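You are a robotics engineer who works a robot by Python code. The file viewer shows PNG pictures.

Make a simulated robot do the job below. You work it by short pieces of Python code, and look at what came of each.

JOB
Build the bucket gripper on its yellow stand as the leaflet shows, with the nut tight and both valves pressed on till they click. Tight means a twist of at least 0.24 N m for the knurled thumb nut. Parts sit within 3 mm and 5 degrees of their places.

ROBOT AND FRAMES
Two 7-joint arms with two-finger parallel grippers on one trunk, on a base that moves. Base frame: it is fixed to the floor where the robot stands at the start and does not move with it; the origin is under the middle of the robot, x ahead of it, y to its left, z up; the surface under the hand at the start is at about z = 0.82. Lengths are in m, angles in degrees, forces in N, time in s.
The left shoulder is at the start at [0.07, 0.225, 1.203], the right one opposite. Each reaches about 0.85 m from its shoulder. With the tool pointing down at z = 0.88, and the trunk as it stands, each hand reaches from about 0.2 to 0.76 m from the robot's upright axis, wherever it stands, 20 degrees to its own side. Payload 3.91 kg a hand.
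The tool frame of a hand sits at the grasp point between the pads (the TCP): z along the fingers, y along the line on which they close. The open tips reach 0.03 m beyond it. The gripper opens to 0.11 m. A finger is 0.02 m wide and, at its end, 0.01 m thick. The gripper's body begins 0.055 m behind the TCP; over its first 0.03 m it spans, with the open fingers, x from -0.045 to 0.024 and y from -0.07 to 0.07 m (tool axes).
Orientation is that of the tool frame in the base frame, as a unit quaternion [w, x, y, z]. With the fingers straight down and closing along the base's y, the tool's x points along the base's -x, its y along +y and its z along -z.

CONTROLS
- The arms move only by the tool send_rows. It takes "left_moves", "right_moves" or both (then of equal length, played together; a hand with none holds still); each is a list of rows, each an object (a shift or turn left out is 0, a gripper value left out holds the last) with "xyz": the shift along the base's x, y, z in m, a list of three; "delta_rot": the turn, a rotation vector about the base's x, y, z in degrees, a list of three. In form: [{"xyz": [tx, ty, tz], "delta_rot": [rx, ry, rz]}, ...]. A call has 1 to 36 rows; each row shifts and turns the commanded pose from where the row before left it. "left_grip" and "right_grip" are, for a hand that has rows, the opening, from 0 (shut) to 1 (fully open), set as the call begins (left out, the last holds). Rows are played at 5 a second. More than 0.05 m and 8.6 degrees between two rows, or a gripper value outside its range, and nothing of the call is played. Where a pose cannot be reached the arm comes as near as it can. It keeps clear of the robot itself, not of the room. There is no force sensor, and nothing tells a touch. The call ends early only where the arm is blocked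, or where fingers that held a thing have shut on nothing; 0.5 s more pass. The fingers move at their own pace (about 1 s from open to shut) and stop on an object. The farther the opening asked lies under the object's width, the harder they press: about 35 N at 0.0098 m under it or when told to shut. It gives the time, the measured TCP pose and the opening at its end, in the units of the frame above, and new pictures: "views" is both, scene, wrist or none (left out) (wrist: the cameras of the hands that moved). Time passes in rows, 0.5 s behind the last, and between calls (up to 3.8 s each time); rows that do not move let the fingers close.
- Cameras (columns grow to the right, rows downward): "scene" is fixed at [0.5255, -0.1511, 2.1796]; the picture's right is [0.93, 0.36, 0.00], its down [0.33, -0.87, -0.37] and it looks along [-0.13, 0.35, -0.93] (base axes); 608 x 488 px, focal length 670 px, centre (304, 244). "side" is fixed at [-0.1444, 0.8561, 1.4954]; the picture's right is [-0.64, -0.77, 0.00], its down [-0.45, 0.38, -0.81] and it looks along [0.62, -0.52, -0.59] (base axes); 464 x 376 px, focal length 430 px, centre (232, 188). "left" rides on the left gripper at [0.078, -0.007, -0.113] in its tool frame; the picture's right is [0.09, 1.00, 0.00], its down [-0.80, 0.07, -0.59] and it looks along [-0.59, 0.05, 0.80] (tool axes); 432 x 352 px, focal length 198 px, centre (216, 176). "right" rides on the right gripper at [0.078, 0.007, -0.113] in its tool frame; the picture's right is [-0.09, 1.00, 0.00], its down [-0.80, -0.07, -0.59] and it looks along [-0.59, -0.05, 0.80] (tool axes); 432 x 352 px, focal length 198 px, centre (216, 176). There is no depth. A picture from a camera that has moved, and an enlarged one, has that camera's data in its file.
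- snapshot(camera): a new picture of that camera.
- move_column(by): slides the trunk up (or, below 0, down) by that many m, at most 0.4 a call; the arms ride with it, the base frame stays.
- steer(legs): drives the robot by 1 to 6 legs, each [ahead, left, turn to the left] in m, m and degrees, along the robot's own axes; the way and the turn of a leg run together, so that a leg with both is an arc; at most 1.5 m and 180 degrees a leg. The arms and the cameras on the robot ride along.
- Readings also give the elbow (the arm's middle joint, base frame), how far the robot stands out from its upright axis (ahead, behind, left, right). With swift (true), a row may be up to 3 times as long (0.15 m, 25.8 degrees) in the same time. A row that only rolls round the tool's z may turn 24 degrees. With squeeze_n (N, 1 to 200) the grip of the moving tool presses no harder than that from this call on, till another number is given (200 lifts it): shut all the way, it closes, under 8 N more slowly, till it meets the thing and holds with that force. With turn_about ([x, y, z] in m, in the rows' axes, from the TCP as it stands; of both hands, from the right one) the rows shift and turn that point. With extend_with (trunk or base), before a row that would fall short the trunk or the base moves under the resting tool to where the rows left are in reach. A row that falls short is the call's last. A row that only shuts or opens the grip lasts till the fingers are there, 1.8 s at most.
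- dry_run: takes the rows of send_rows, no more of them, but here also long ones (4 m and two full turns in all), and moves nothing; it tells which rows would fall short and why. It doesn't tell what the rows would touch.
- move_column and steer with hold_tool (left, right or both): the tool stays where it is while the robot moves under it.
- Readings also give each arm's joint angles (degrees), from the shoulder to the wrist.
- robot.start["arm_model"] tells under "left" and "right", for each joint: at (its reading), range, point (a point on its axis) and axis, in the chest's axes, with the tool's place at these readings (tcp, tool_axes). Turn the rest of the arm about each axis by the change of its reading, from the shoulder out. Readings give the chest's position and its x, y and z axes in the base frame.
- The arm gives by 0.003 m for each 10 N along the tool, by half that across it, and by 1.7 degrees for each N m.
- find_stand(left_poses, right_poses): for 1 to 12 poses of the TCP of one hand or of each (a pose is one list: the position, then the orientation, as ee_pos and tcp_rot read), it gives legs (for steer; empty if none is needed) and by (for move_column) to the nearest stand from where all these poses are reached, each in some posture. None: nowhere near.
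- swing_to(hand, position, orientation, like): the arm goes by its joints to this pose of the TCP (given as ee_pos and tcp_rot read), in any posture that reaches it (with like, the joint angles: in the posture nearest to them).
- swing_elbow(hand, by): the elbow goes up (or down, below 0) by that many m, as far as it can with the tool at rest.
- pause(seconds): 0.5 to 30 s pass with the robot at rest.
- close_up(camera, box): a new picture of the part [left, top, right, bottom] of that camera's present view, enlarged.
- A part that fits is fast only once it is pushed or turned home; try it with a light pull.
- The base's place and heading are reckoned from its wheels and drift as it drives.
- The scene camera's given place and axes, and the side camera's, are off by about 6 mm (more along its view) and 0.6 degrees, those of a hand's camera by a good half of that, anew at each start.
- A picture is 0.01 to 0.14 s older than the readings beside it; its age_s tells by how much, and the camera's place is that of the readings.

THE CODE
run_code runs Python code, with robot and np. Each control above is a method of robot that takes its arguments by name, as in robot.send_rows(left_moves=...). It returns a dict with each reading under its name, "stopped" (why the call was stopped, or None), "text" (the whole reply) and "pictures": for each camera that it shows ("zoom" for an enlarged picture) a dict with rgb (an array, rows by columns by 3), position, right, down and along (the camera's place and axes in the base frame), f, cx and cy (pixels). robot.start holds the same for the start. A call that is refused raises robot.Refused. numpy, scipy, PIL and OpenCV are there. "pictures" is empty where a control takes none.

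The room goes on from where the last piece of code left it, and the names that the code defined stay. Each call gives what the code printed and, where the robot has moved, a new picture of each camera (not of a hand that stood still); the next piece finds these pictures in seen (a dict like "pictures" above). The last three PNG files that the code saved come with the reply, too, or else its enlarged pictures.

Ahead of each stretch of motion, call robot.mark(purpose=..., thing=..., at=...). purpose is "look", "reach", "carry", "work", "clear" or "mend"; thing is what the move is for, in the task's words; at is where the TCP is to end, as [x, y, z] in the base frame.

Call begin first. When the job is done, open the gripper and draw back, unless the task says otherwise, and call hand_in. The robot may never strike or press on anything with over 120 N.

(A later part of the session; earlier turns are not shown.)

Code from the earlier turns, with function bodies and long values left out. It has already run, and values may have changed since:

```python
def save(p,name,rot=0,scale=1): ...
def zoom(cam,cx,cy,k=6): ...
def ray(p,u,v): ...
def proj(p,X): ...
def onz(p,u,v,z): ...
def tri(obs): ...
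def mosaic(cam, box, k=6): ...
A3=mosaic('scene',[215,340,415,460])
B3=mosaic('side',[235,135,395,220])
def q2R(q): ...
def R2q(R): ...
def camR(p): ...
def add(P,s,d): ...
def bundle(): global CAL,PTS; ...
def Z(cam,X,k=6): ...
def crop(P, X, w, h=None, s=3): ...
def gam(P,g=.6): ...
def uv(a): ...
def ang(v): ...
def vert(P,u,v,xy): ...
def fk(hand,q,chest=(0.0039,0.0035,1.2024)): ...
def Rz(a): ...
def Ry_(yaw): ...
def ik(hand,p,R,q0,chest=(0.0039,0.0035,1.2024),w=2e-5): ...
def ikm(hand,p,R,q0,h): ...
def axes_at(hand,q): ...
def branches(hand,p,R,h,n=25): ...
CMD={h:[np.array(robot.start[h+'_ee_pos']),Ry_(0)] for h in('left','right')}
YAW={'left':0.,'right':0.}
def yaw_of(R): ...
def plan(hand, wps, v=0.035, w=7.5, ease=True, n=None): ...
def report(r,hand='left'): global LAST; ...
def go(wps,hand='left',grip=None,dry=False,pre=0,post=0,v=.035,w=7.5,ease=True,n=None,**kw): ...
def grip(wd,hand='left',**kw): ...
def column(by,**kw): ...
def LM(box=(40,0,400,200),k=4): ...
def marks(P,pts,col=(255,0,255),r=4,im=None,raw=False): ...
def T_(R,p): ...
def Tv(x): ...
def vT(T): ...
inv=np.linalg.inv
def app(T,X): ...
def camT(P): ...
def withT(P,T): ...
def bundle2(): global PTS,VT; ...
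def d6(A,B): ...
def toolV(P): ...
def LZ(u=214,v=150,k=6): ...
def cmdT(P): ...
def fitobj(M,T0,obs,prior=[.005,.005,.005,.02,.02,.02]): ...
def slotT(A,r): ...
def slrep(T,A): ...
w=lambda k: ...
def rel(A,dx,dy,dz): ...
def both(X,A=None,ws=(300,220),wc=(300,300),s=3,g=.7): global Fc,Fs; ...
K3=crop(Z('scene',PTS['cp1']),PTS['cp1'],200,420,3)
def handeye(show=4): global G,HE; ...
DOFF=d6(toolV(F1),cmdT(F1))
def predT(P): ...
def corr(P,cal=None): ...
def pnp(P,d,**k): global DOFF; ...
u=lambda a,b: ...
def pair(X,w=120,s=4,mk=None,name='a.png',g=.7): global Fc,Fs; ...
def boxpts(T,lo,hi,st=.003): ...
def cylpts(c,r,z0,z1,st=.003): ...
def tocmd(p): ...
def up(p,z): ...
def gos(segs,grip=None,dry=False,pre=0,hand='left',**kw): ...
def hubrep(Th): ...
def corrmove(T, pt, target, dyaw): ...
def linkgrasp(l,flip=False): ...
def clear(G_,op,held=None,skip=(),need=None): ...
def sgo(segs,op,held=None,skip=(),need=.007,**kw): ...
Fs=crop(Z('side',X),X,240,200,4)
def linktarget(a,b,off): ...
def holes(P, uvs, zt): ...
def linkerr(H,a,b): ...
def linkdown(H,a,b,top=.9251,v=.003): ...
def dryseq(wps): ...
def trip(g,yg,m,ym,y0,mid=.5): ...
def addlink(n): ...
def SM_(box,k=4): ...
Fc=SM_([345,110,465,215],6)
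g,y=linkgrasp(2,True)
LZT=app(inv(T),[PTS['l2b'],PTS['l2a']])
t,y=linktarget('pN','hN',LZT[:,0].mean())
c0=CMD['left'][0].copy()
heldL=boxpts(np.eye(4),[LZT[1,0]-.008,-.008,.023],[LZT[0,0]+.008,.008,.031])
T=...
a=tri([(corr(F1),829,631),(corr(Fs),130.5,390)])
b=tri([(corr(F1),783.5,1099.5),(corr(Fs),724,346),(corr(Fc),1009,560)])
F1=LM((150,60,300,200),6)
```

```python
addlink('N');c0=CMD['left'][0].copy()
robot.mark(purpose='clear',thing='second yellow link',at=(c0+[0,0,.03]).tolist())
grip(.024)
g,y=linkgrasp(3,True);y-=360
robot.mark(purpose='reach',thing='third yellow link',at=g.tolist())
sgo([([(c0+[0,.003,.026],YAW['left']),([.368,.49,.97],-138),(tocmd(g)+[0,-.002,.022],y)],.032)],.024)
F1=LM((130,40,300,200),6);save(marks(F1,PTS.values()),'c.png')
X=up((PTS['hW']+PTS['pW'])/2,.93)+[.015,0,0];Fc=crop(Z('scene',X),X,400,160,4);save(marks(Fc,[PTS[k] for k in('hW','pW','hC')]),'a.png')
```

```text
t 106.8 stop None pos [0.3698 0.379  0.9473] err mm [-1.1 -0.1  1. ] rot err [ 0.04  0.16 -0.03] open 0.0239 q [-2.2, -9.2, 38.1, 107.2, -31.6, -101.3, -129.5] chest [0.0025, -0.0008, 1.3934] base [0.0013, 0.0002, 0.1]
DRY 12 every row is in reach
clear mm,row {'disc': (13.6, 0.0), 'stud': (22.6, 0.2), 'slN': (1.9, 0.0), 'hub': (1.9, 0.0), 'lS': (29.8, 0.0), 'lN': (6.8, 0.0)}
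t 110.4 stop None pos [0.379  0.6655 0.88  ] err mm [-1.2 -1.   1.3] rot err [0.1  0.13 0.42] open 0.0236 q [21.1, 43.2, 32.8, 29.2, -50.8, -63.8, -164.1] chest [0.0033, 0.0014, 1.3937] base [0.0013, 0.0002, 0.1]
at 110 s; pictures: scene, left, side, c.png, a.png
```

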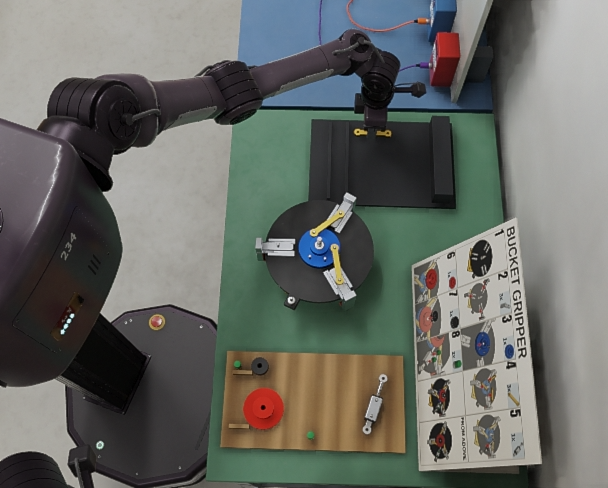

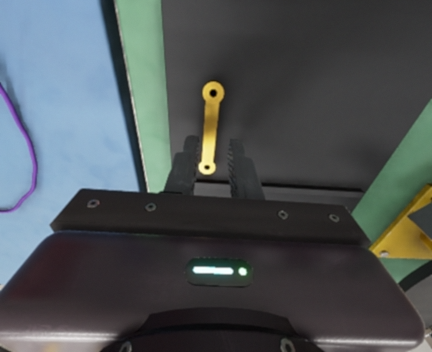

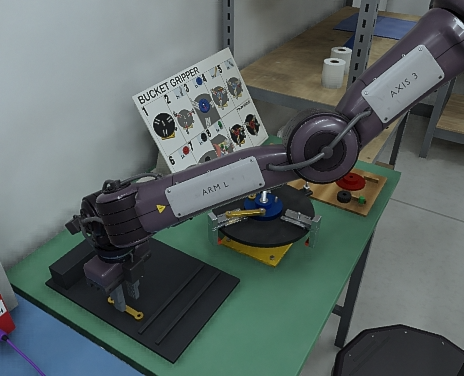

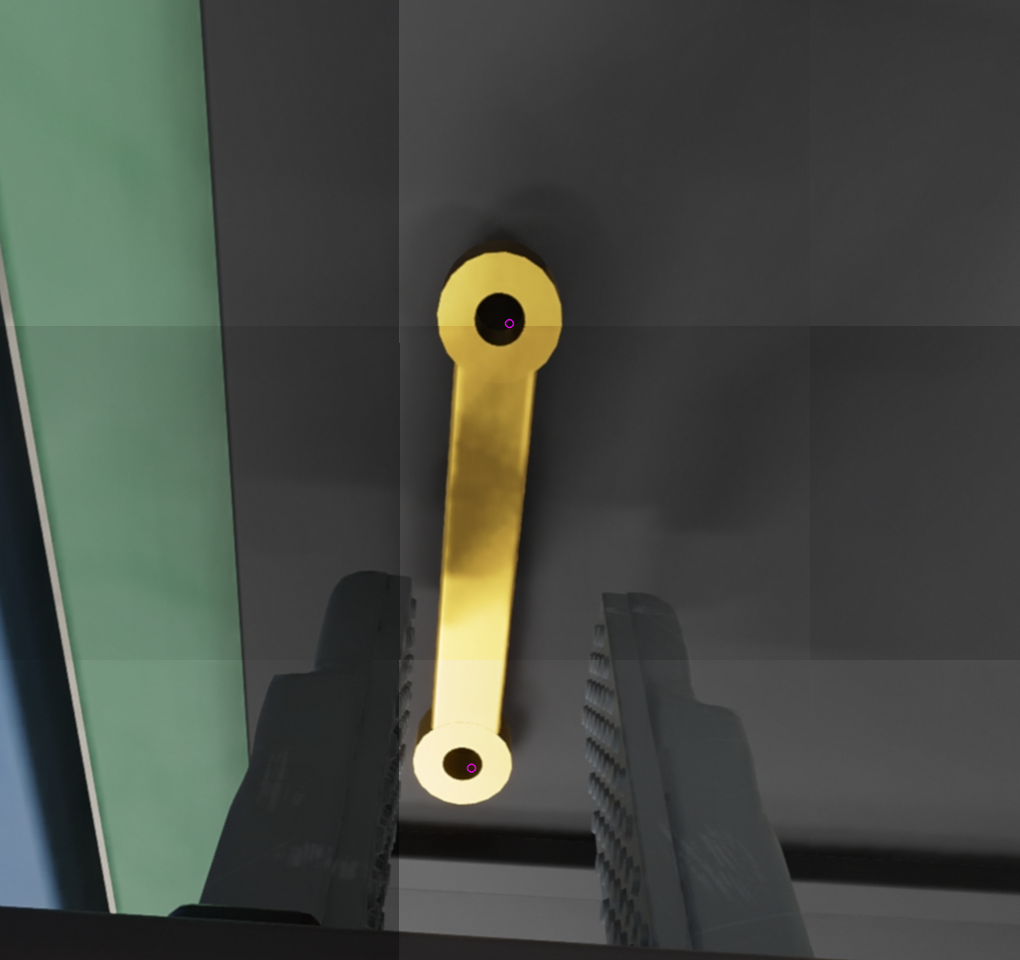

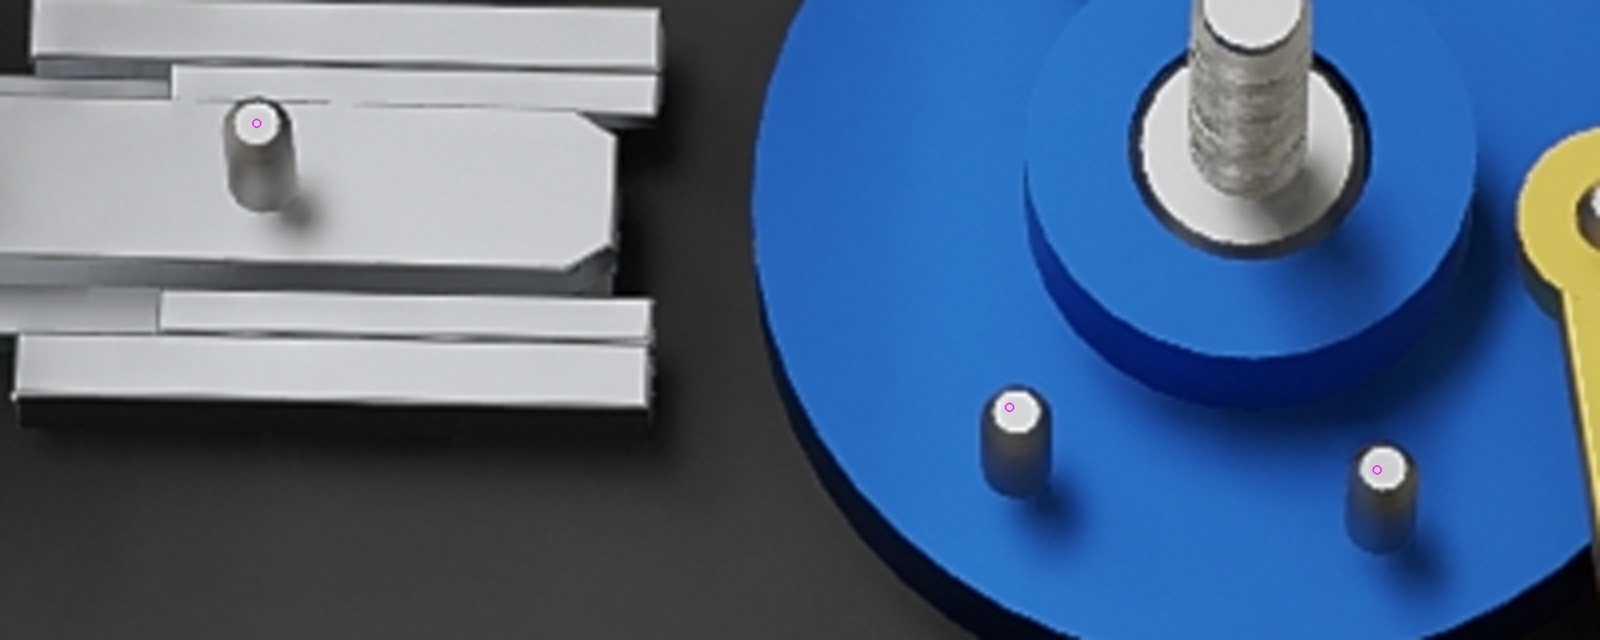

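```python
for k,q in(('hW',(1016,411)),('hC',(1382,468)),('pW',(257,122))): PTS[k]=onz(corr(Fc),*q,.9294)
print(np.linalg.norm(PTS['hW']-PTS['pW']),np.linalg.norm(PTS['hC']-PTS['anchor']))
T=pnp(F1,dict(l3b=(500,319.5),l3a=(462.5,764)),he=False)
sgo([([(tocmd(g)+[0,0,.014],y-DOFF[5]),(tocmd(g),y-DOFF[5])],.009)],.024)
F1=LM((130,40,300,200),6);save(marks(F1,PTS.values()),'c.png')
grip(0)
t,y=linktarget('hW','pW',.004);y=y-360 if y>0 else y
c0=CMD['left'][0].copy()
segs=[([(c0+[-.004,-.014,.05],YAW['left']),([.345,.52,.97],-168),([.325,.38,.978],-176),(tocmd(t)+[0,.016,.012],y+1),(tocmd(t),y)],.028)]
G_=gos(segs,dry=True);clear(G_,.01,heldL)
```

```text
0.06859313519192156 0.10613112143451711
pnp res [-0.4 -0.1  0.6  0.2]
tool [0.3805 0.6651 0.8818] vis-cmd [ 0.34 -1.45  3.11  0.13  0.06  0.17] vis-camread [ 1.06 -0.62  0.96 -0.04 -0.04 -0.17] vis-read [ 1.53 -0.41  1.85  0.04 -0.07 -0.25]
DRY 5 every row is in reach
clear mm,row {}
t 111.8 stop None pos [0.3784 0.6709 0.8574] err mm [-1.4  0.2  1. ] rot err [-0.13  0.1   0.01] open 0.0236 q [28.0, 45.6, 24.1, 16.3, -43.8, -56.2, -170.7] chest [0.0042, 0.0003, 1.3945] base [0.0013, 0.0002, 0.1]
t 112.7 stop None pos [0.3776 0.6697 0.8575] err mm [-2.2 -1.   1.1] rot err [-0.15  0.21  0.01] open 0.0099 q [27.8, 45.5, 24.1, 16.5, -44.0, -56.3, -170.4] chest [0.0039, -0.0001, 1.3944] base [0.0013, 0.0002, 0.1]
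DRY 17 every row is in reach
clear mm,row {'disc': (28.1, 17.8), 'stud': (0.5, 15.2), 'slN': (16.3, 10.6), 'slW': (3.7, 17.8), 'hub': (3.9, 17.8), 'lN': (23.3, 15.0)}
at 113 s; pictures: scene, left, side, c.png
```

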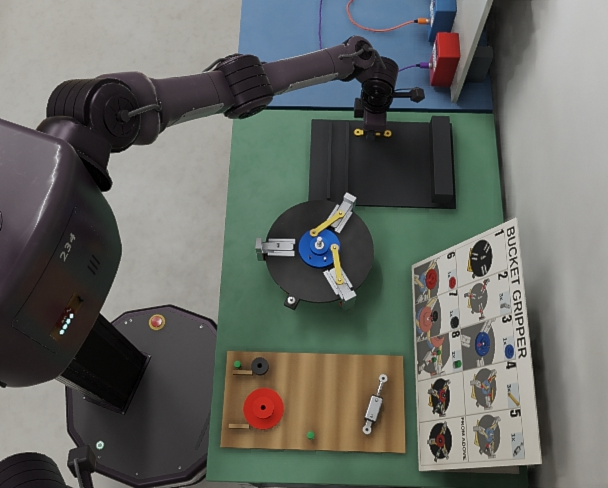

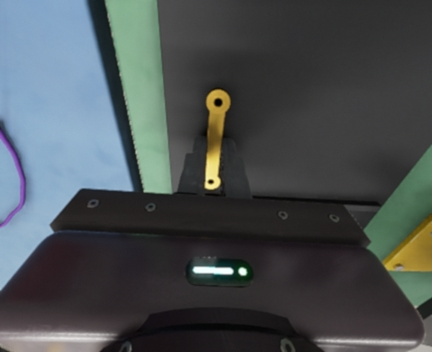

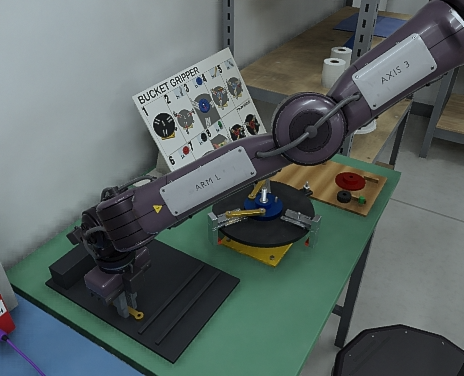

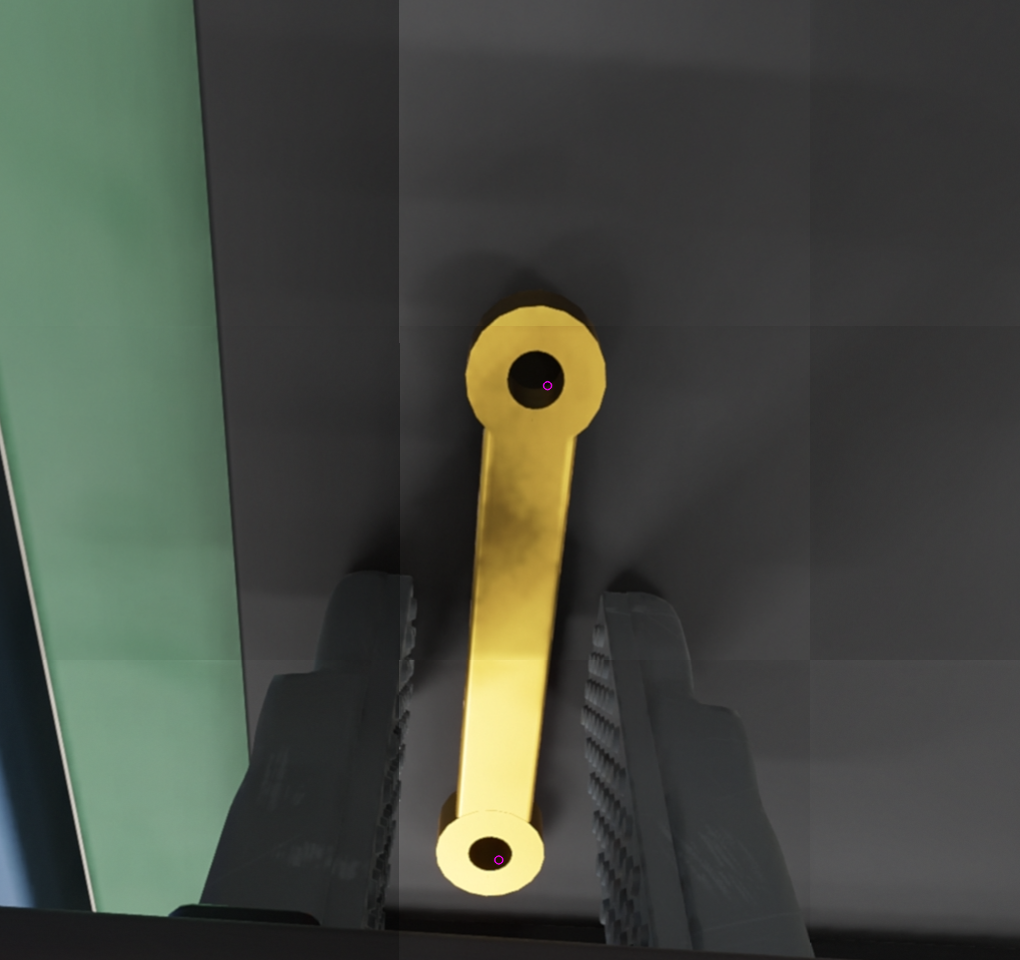

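```python
T=pnp(F1,dict(l3b=(536,380),l3a=(490,853.5)),he=False)
LZT=app(inv(T),[PTS['l3b'],PTS['l3a']]);print(LZT)
DOFF[:3]=[0,-.5,2.8]
t,y=linktarget('hW','pW',LZT[:,0].mean());y=y-360 if y>0 else y
robot.mark(purpose='carry',thing='third yellow link',at=up(t,.948).tolist())
segs=[([(c0+[-.004,-.014,.05],YAW['left']),([.335,.52,.965],-168),([.303,.38,.978],-176),(tocmd(t)+[-.016,.009,.012],y+1),(tocmd(t),y)],.028)]
sgo(segs,.01,heldL,need=.005)
PTS.pop('l3a');PTS.pop('l3b')
F1=LM((80,0,340,200),6);save(marks(F1,PTS.values()),'c.png')
pair(up((PTS['hW']+PTS['pW'])/2,.932),280,3,mk=[PTS['hW'],PTS['pW']])
```

```text
pnp res [ 0.  -0.1  0.1  0.2]
tool [0.38   0.6698 0.8598] vis-cmd [ 0.22 -0.92  3.36  0.02  0.1   0.03] vis-camread [ 1.62 -2.48  1.98 -0.08 -0.12  0.06] vis-read [ 1.59 -1.14  2.36  0.15 -0.    0.02]
[[ 0.0385  0.0005  0.0233]
 [-0.0306  0.0006  0.0234]]
DRY 18 every row is in reach
clear mm,row {'disc': (28.1, 18.8), 'stud': (11.9, 18.8), 'slN': (25.9, 10.8), 'slW': (3.7, 18.8), 'hub': (3.9, 18.8), 'lN': (23.9, 15.4)}
t 117.9 stop None pos [0.3232 0.3027 0.9625] err mm [-2.1  0.8  0.8] rot err [-0.11  0.23 -0.09] open 0.0099 q [10.6, 66.0, -34.1, 116.4, -80.9, -30.9, -58.8] chest [0.0036, 0.0013, 1.3935] base [0.0013, 0.0002, 0.1]
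at 118 s; pictures: scene, left, side, c.png, a.png
```

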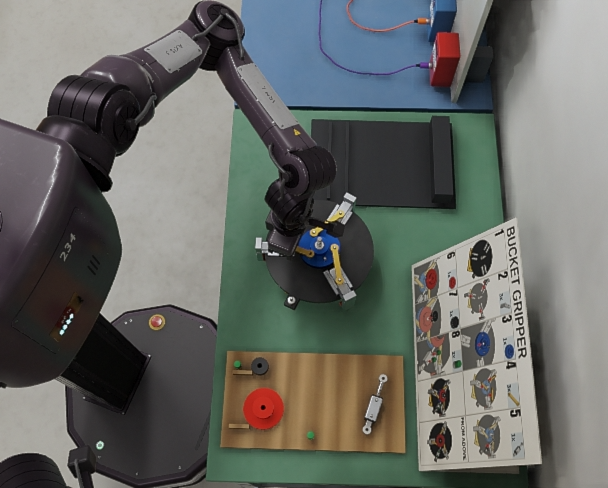

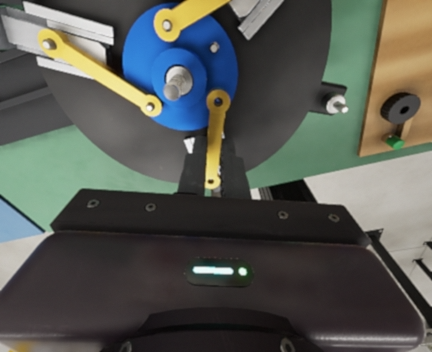

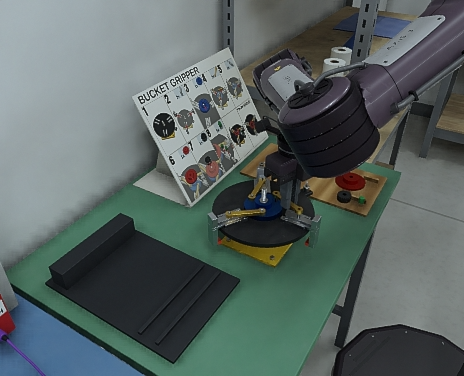

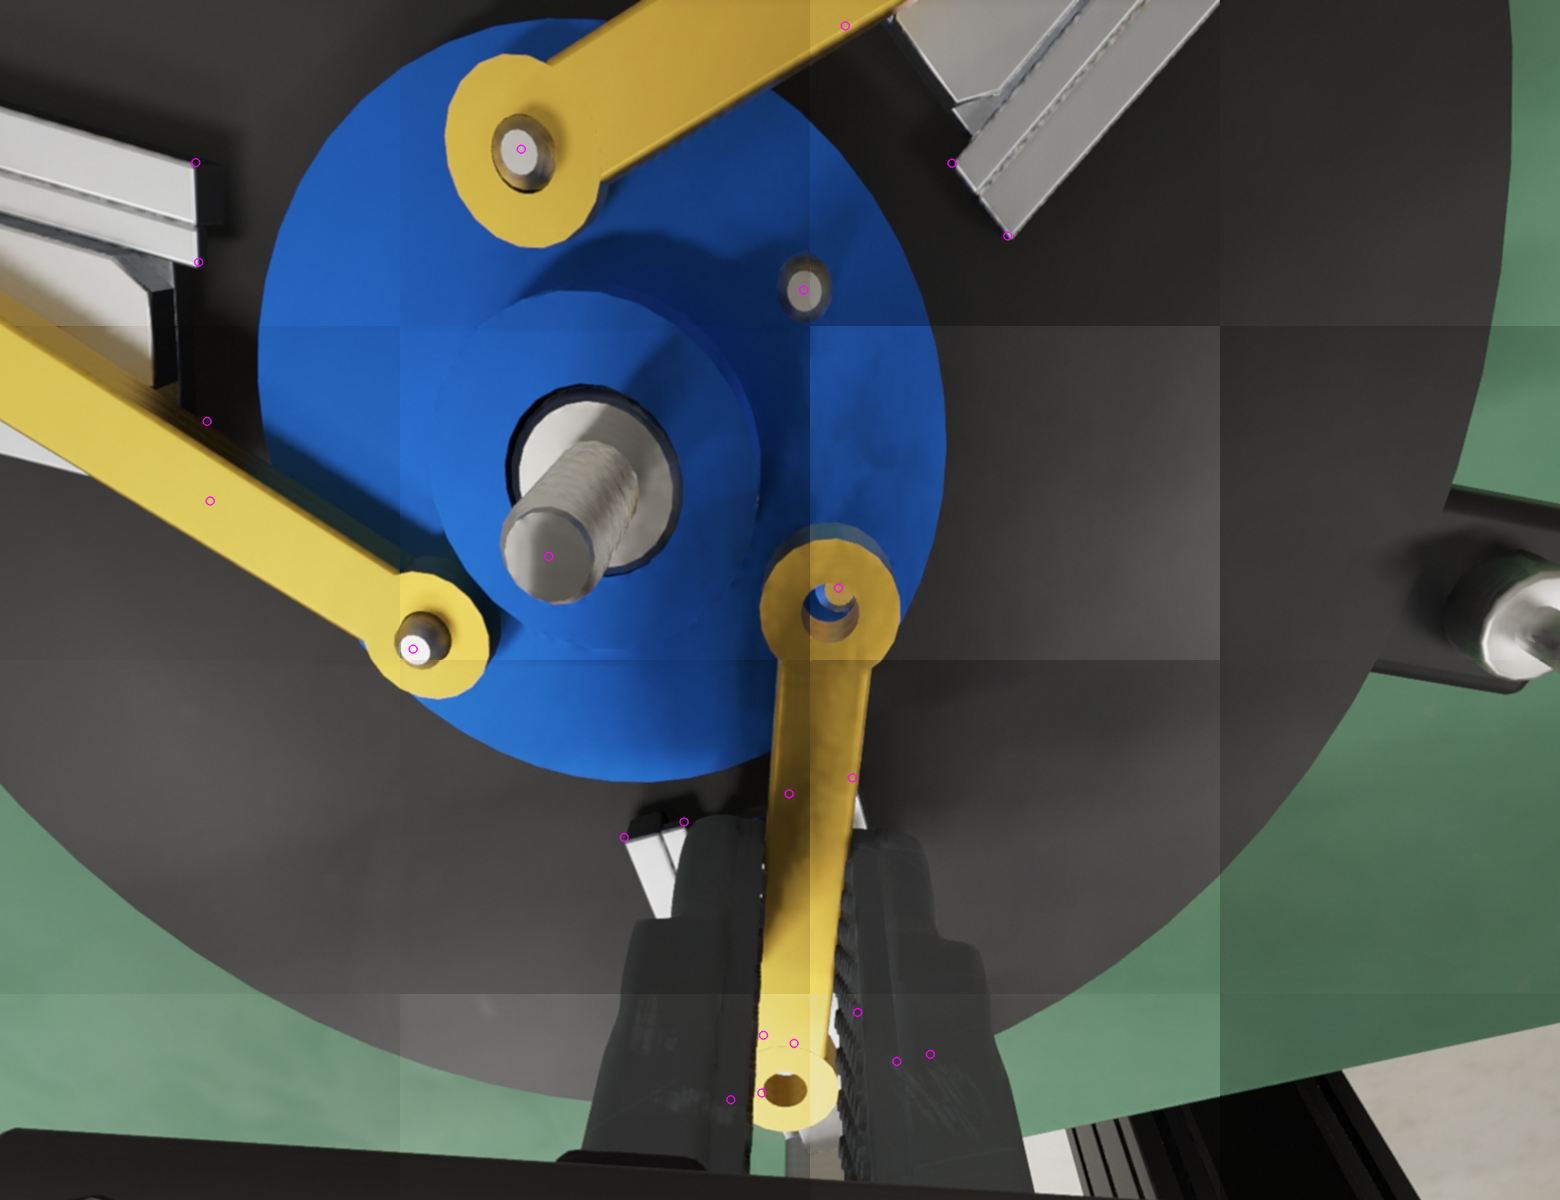

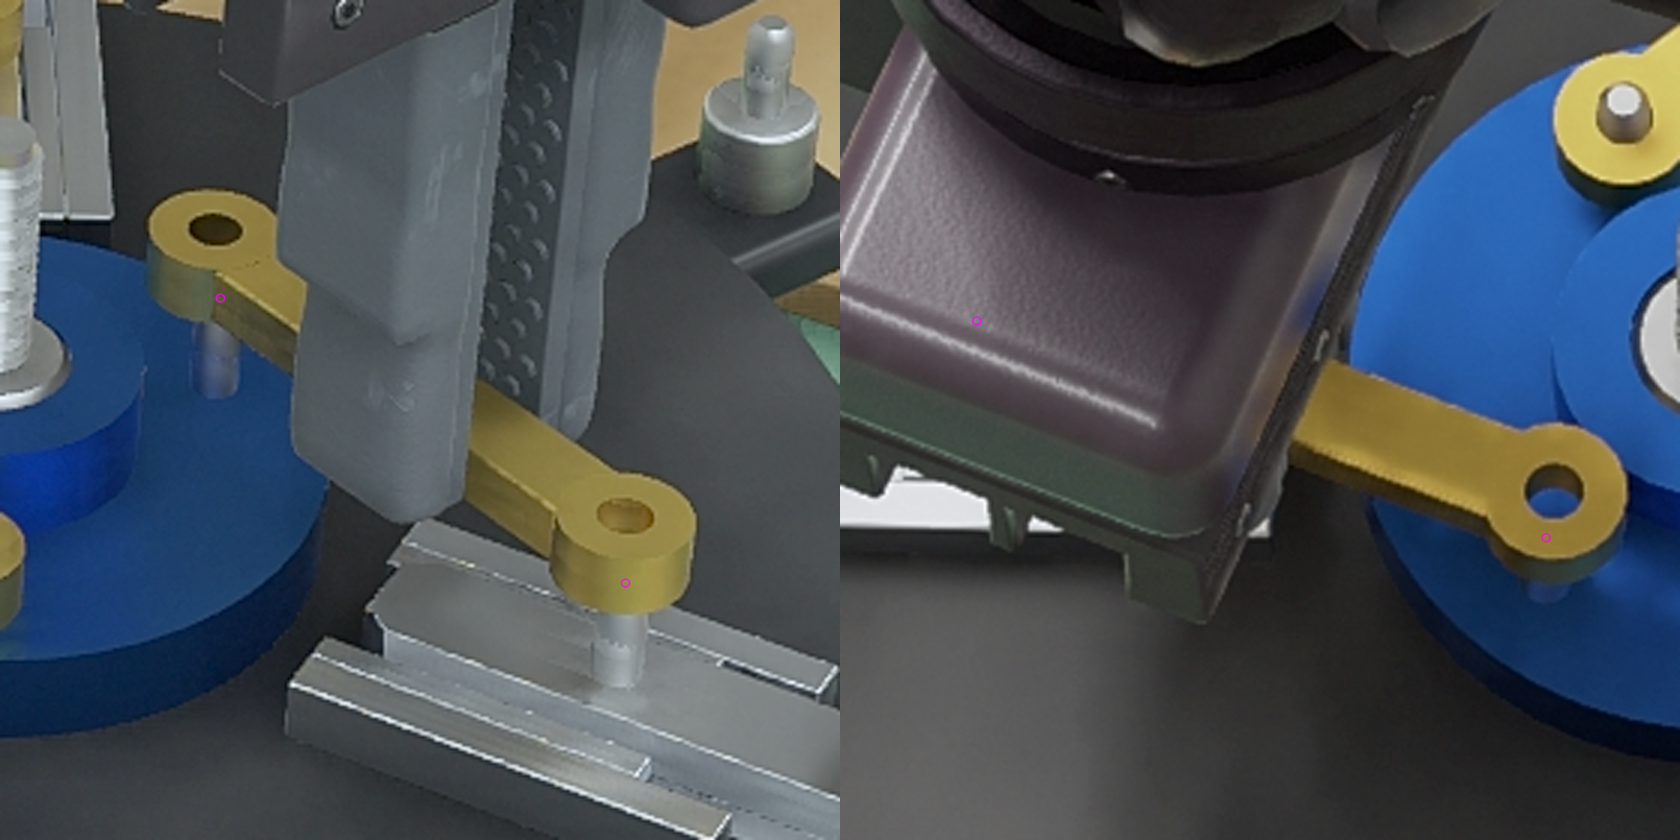

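```python
T=pnp(F1,dict(stud=(549,555),hC=(805,291),Nb_io=(196,165),Nb_li=(199,267),Sa_li=(954,165),Sa_io=(1010,239),Wp_io=(624,840),hW=(839,591)))
a=tri([(corr(F1),830.5,613),(corr(Fs),215.5,229),(corr(Fc),1554,491)]);b=tri([(corr(F1),785,1089.5),(corr(Fs),626,516)]);print(a[1],b[1]);linkerr([a[0],b[0]],'hW','pW')
linkerr(holes(F1,[(830.5,613),(785,1089.5)],LZT[:,2]),'hW','pW')
assert max(a[1]+b[1])<.0003 and np.linalg.norm((a[0]-PTS['hW'])[:2])<.002 and np.linalg.norm((b[0]-PTS['pW'])[:2])<.002
linkdown([a[0],b[0]],'hW','pW')
F1=LM((130,10,300,200),5);save(marks(F1,[PTS[k] for k in('hN','pW','hS','hC','hW')]),'c.png')
pair(up((PTS['hW']+PTS['pW'])/2,.925),280,2,mk=[PTS['hW'],PTS['pW']])
```

```text
pnp res [ 0.   2.  -0.1  0.6  0.4 -0.2  0.1 -2.6 -0.7  0.3 -0.9 -0.9  0.6  0.7  0.7 -0.7]
tool [0.3246 0.3025 0.9634] vis-cmd [-0.75  0.64  1.69  0.07 -0.11 -0.09] vis-camread [ 0.96  0.31 -0.73 -0.11 -0.46  0.03] vis-read [ 1.4  -0.17  0.89  0.18 -0.34  0.  ]
[np.float64(0.00012337429170805703), np.float64(5.5369396538674846e-05), np.float64(8.6343824035375e-05)] [np.float64(3.90185491471659e-05), np.float64(3.9018549147171304e-05)]
near [-0.27 -1.45 10.94] far [ 0.11 -1.41 10.66] len 0.069 dyaw 0.04
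near [-0.21 -1.32 10.74] far [ 0.27 -1.37 10.49] len 0.0691 dyaw -0.04
t 119.5 stop None pos [0.3227 0.3004 0.9478] err mm [-2.5 -0.1  1.2] rot err [-0.11  0.23 -0.05] open 0.0099 q [16.5, 67.3, -43.8, 114.8, -75.7, -30.3, -59.4] chest [0.0034, 0.0014, 1.3926] base [0.0013, 0.0002, 0.1]
at 120 s; pictures: scene, left, side, c.png, a.png
```

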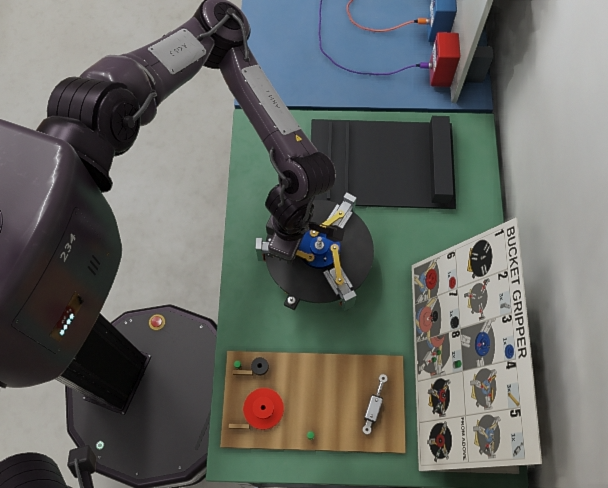

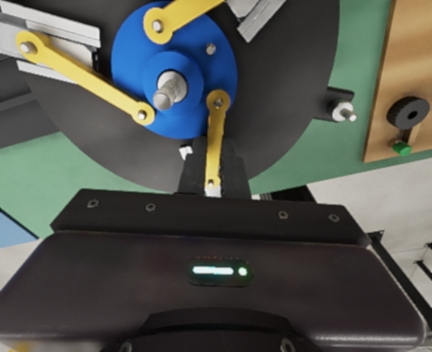

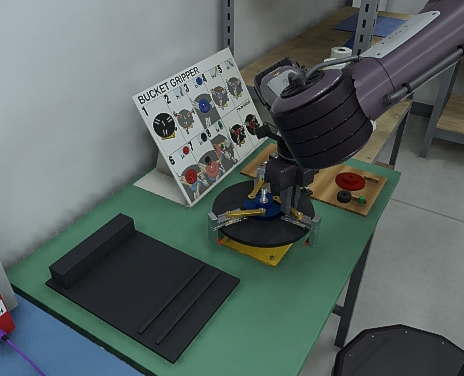

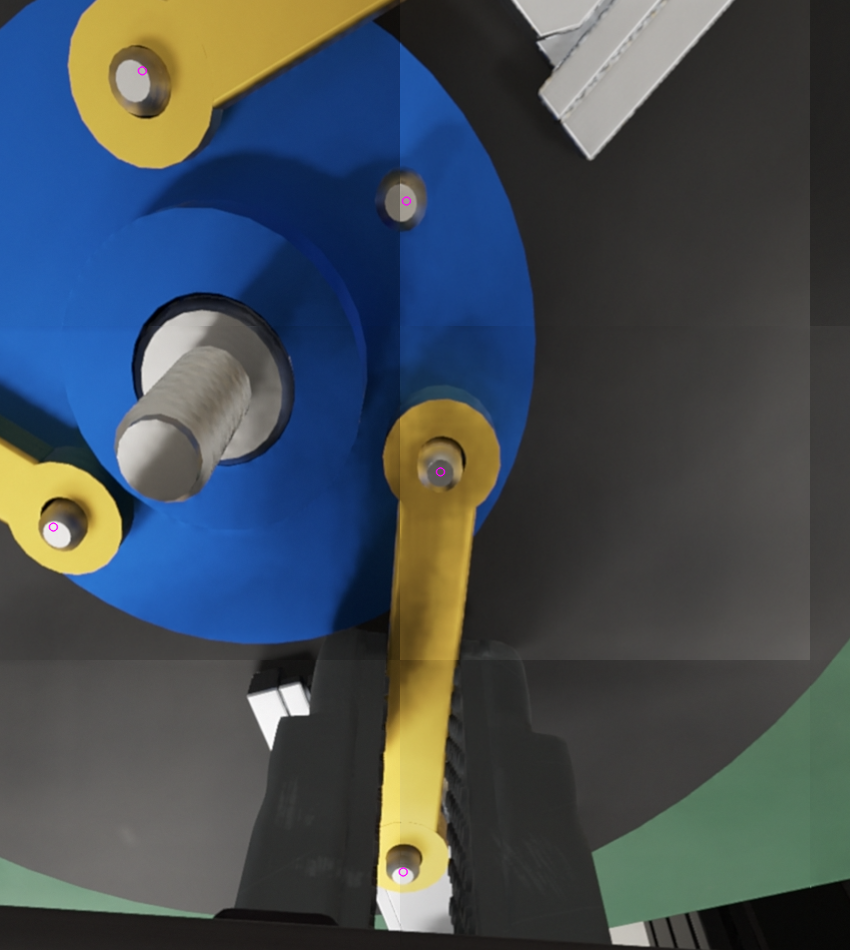

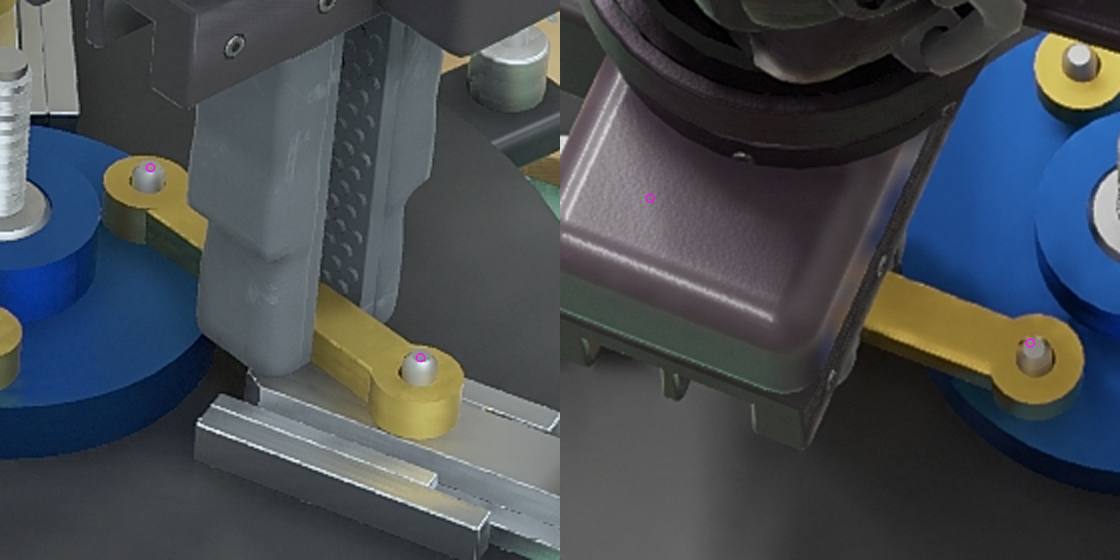

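```python
def cyldist():
    global Fc
    X=(PTS['hC']+PTS['anchor'])/2;Fc=crop(Z('scene',X),X,300,330,4);save(marks(Fc,[PTS['hC'],PTS['anchor']]),'a.png')
cyldist()
```

```text
at 120 s; pictures: a.png
```

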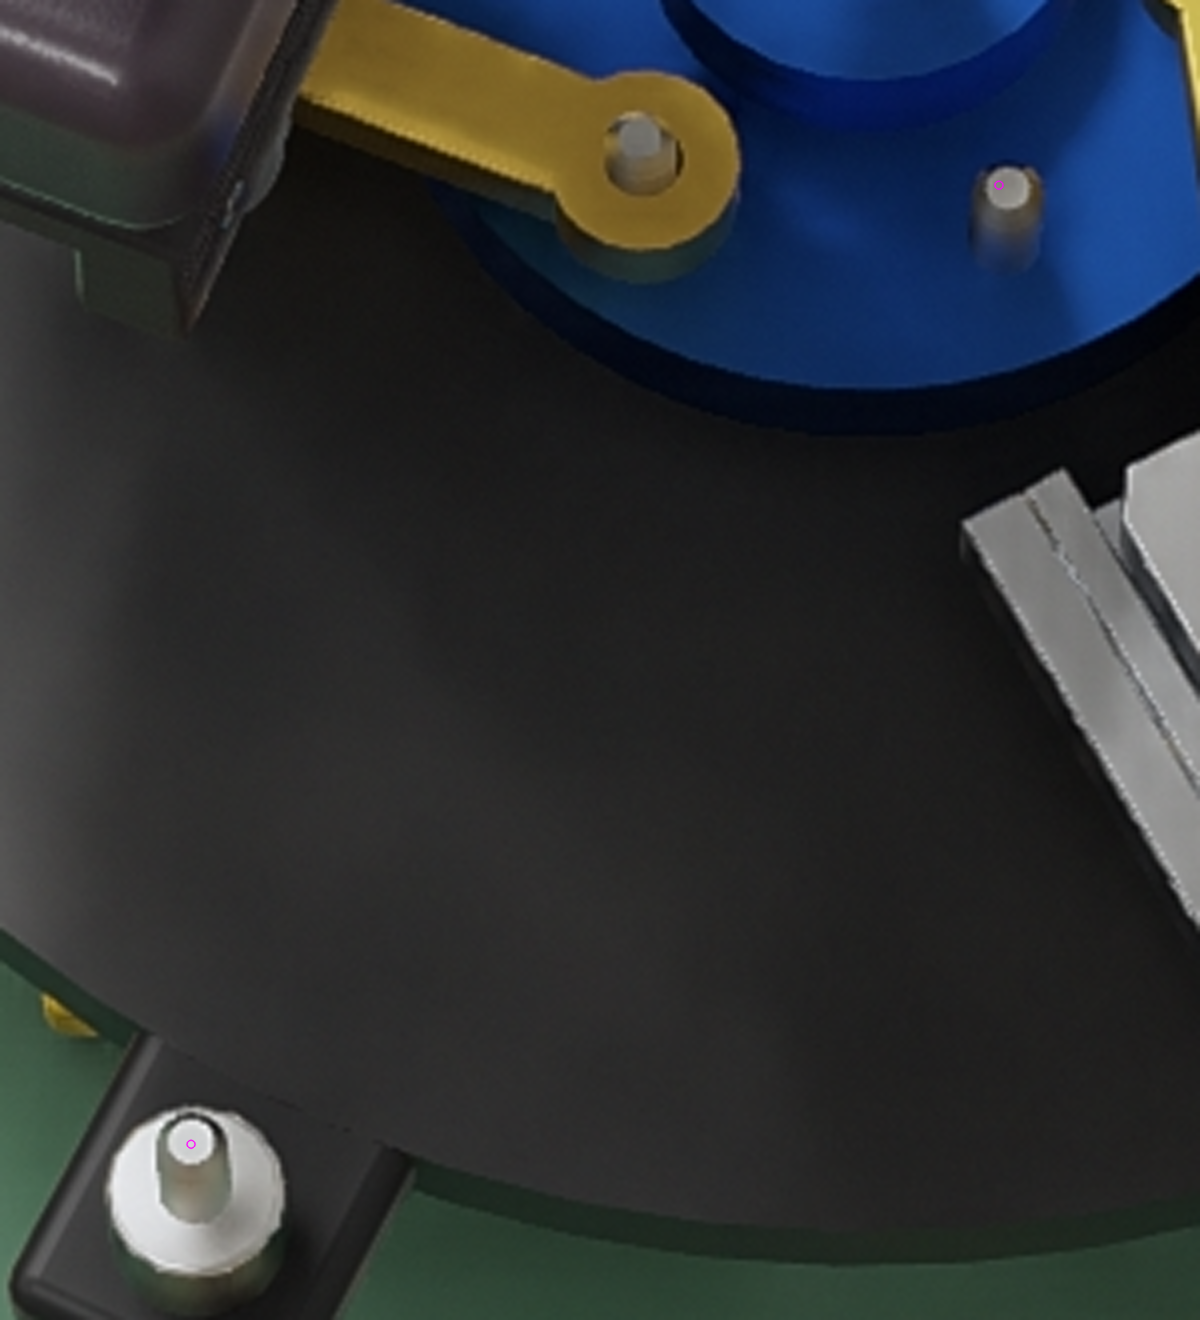

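```python
PTS['hC']=onz(corr(Fc),1008,187,.9294);PTS['anchor']=onz(corr(Fc),191,1142,.9294);print(np.linalg.norm(PTS['hC']-PTS['anchor']))
p=CMD['left'][0]+.0015*uv(176)+[0,0,.0002]
robot.mark(purpose='work',thing='third yellow link, to set the hub for the cylinder',at=p.tolist())
go([(p,YAW['left']+.8)],n=2)
X=PTS['hC'];Fc=crop(Z('scene',X),X,260,120,4);save(marks(Fc,[PTS['hC'],PTS['hW']]),'a.png')
```

```text
0.10636791408990731
t 120.2 stop None pos [0.3226 0.3002 0.9472] err mm [-1.1 -0.4  0.4] rot err [ 0.11 -0.23  0.06] open 0.0099 q [15.9, 67.8, -43.7, 115.5, -75.0, -30.7, -58.5] chest [0.0038, 0.0013, 1.3926] base [0.0013, 0.0002, 0.1]
at 120 s; pictures: scene, side, a.png
```

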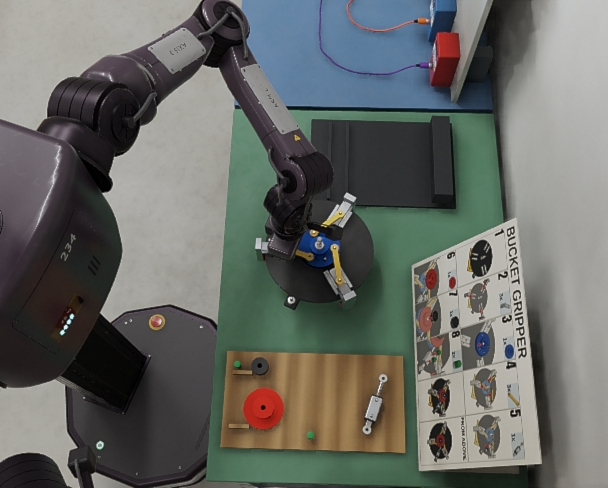

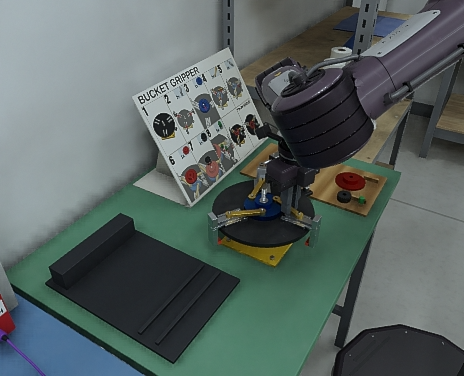

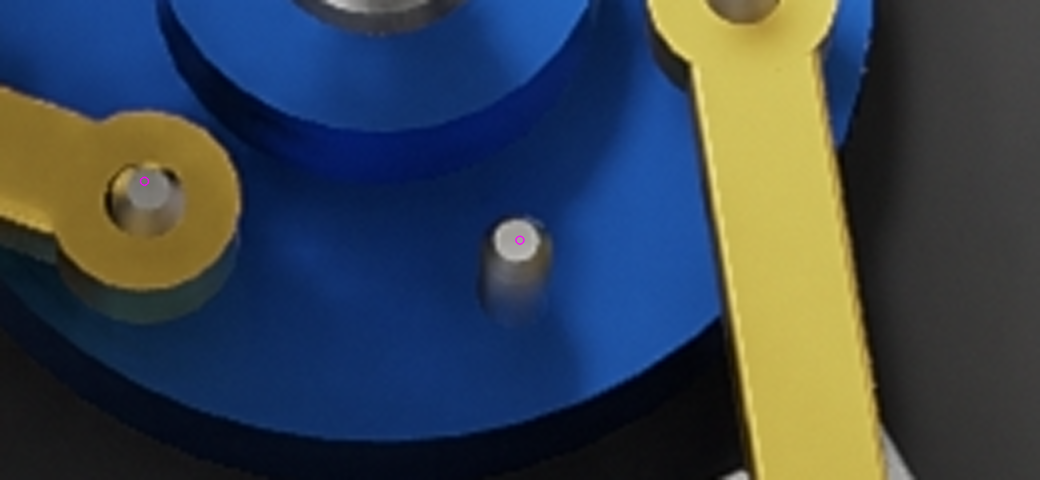

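```python
p=CMD['left'][0]+.0015*uv(179)
go([(p,YAW['left']+.7)],n=2)
Fc=crop(Z('scene',X),X,260,120,4);save(marks(Fc,[PTS['hC'],PTS['hW']]),'a.png')
Fs=crop(Z('side',PTS['cp1']),PTS['cp1'],260,180,4);save(gam(Fs),'b.png')
B3['cam']='side'
print('cyl z',vert(B3,258/1.6,272/1.6,PTS['ce1']),vert(B3,257/1.6,297/1.6,PTS['ce1']),vert(B3,374/1.6,178/1.6,PTS['cp1']),vert(B3,373/1.6,195/1.6,PTS['cp1']))
cc=tri([(corr(B3),383/1.6,220/1.6),(corr(A3),1227/1.3,425/1.3)]);print(cc,vert(B3,378/1.6,284/1.6,cc[0]))
print([PTS[k] for k in('ce1','cp1','cp2','ce2')])
print([onz(corr(K3),*q,.8505) for q in[(222,531),(414,594),(91,939),(80,973),(278,1040)]])
```

```text
t 120.8 stop None pos [0.3222 0.3007 0.9489] err mm [-0.   0.1  2.1] rot err [-0.   -0.23 -0.29] open 0.0099 q [15.7, 68.1, -43.6, 115.7, -74.8, -30.6, -58.1] chest [0.0038, 0.0013, 1.3926] base [0.0013, 0.0002, 0.1]
cyl z (0.8433, 0.0001) (0.8347, 0.0) (0.857, 0.0002) (0.8511, 0.0002)
(array([0.5676, 0.0978, 0.8509]), [np.float64(0.00026741209849870954), np.float64(0.00026741209849883444)]) (0.8285, 0.0002)
[array([0.5784, 0.1369, 0.8433]), array([0.5789, 0.0902, 0.8568]), array([0.579 , 0.0582, 0.8574]), array([0.579 , 0.0319, 0.8434])]
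[array([0.5678, 0.0985, 0.8505]), array([0.5895, 0.0993, 0.8505]), array([0.5681, 0.0525, 0.8505]), array([0.5681, 0.0487, 0.8505]), array([0.5901, 0.0494, 0.8505])]
at 121 s; pictures: scene, side, a.png, b.png
```

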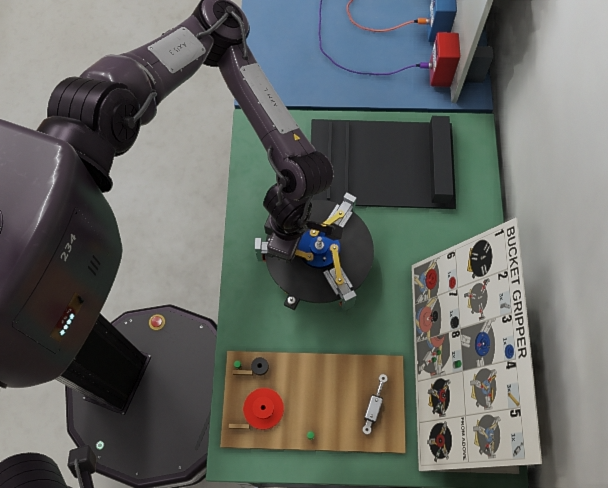

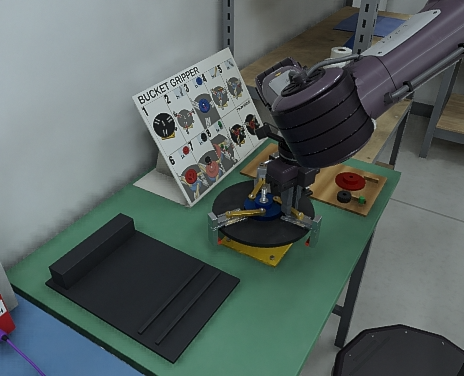

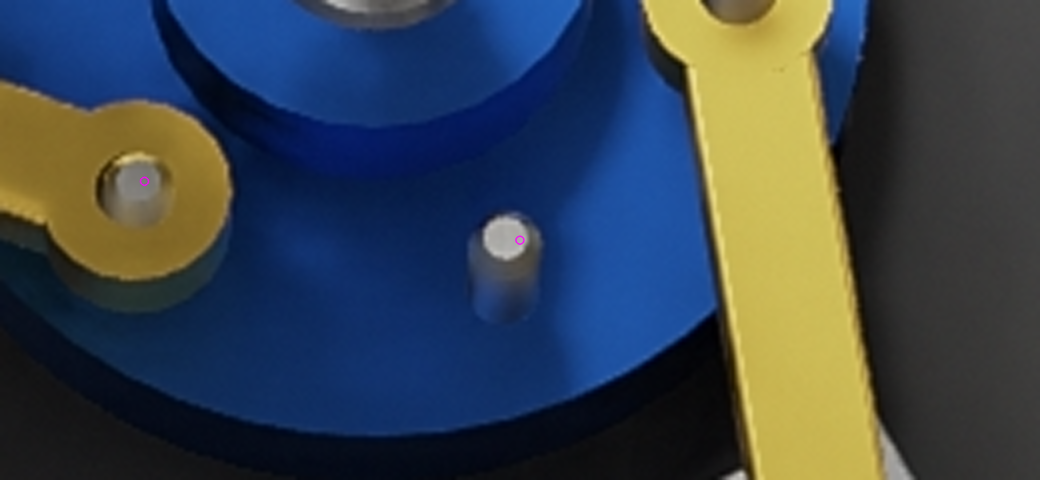

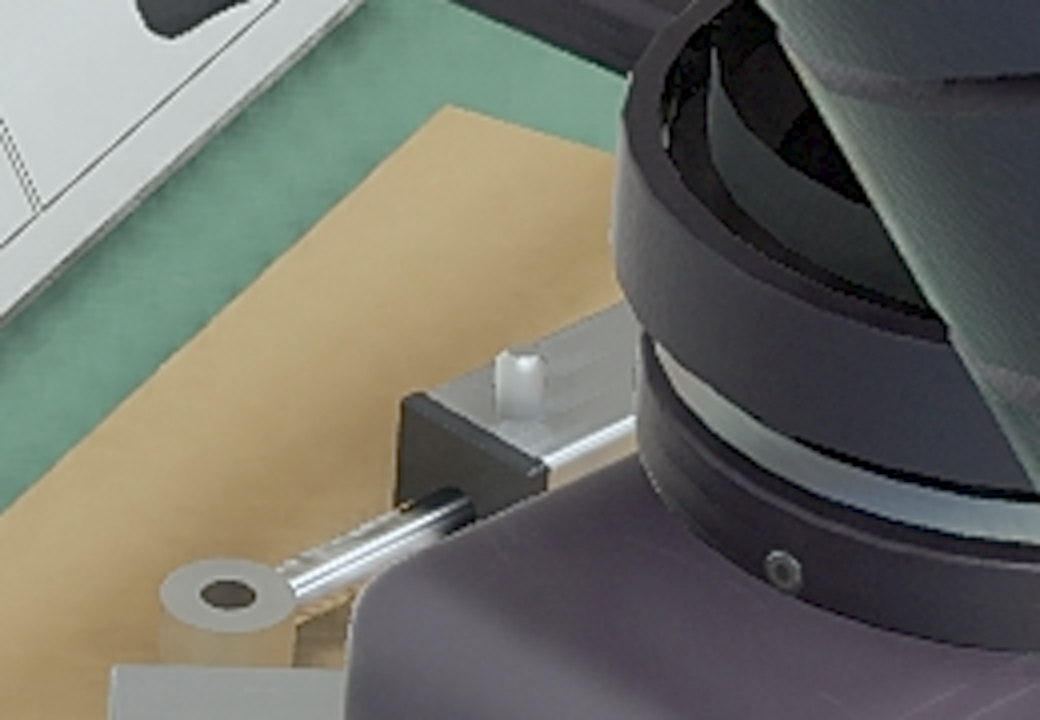

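```python
PTS['hC']=onz(corr(Fc),505,238,.9294);print(np.linalg.norm(PTS['hC']-PTS['anchor']))
addlink('W');c0=CMD['left'][0].copy()
robot.mark(purpose='clear',thing='third yellow link',at=(c0+[0,0,.03]).tolist())
grip(.024)
y=ang(PTS['ce2']-PTS['ce1']);g=up(PTS['ce2']-.033*uv(y),.8635)
segs=[([(c0+[0,-.003,.026],YAW['left']),([.40,.2,.972],-150),(tocmd(g)+[-.006,.004,.05],y-1),(tocmd(g)+[0,0,.034],y)],.032)]
G_=gos(segs,dry=True);clear(G_,.024)
yp=ang(PTS['anchor']-PTS['hC']);t=up(PTS['anchor']-.033*uv(yp),.945)
print(dryseq([(q[:3],q[3]) for q in G_[1:]]+[(g,y),(up(g,.92),y),([.5,.13,.97],-98),(up(t,.975),yp),(t,yp),(up(t,.98),yp)]))
```

```text
0.10574364313622187
t 121.9 stop None pos [0.3205 0.3004 0.947 ] err mm [-1.7 -0.2  0.2] rot err [-0.11  0.    0.28] open 0.0239 q [15.6, 68.2, -43.6, 115.8, -74.7, -30.5, -57.6] chest [0.0034, 0.0014, 1.3926] base [0.0013, 0.0002, 0.1]
DRY 15 every row is in reach
clear mm,row {'disc': (13.1, 0.0), 'tab': (15.4, 4.2), 'slW': (1.3, 0.0), 'hub': (2.0, 0.0), 'cyl': (9.5, 15.8), 'lW': (6.3, 0.8)}
every row is in reach
at 122 s; pictures: scene, left, side
```

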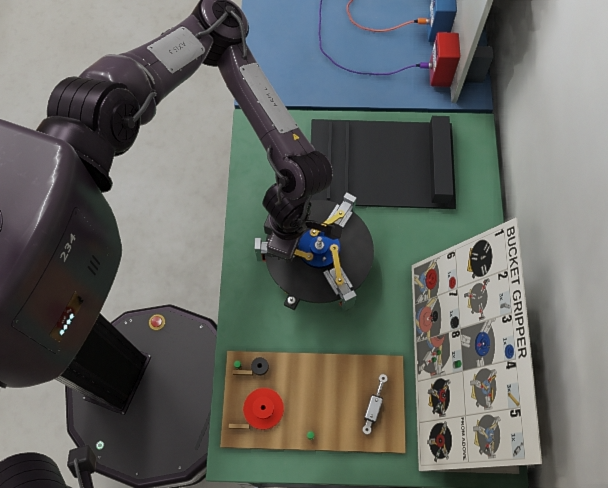

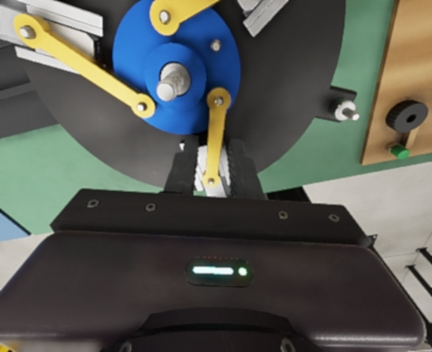

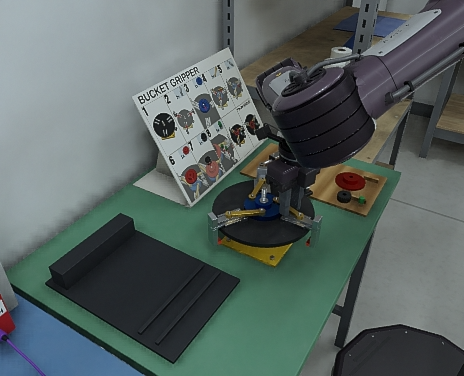

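```python
robot.mark(purpose='reach',thing='cylinder',at=g.tolist())
sgo(segs,.04,grip=.04)
F1=LM((120,0,400,200),6);save(marks(F1,PTS.values()),'c.png')
pair(PTS['hC'],120,4)
```

```text
DRY 15 every row is in reach
clear mm,row {'disc': (13.1, 0.0), 'stud': (28.6, 2.6), 'tab': (14.4, 4.0), 'slW': (3.0, 0.0), 'hub': (1.8, 0.0), 'cyl': (12.5, 15.8), 'lN': (28.4, 0.0), 'lW': (14.2, 0.8)}
t 126.1 stop None pos [0.5786 0.0631 0.8976] err mm [-0.9 -1.2  1.8] rot err [-0.16 -0.16  0.15] open 0.04 q [66.1, -2.1, -92.3, 26.4, -67.5, -9.3, 27.6] chest [0.0055, -0.0012, 1.3934] base [0.0013, 0.0002, 0.1]
at 126 s; pictures: scene, left, side, c.png, a.png
```

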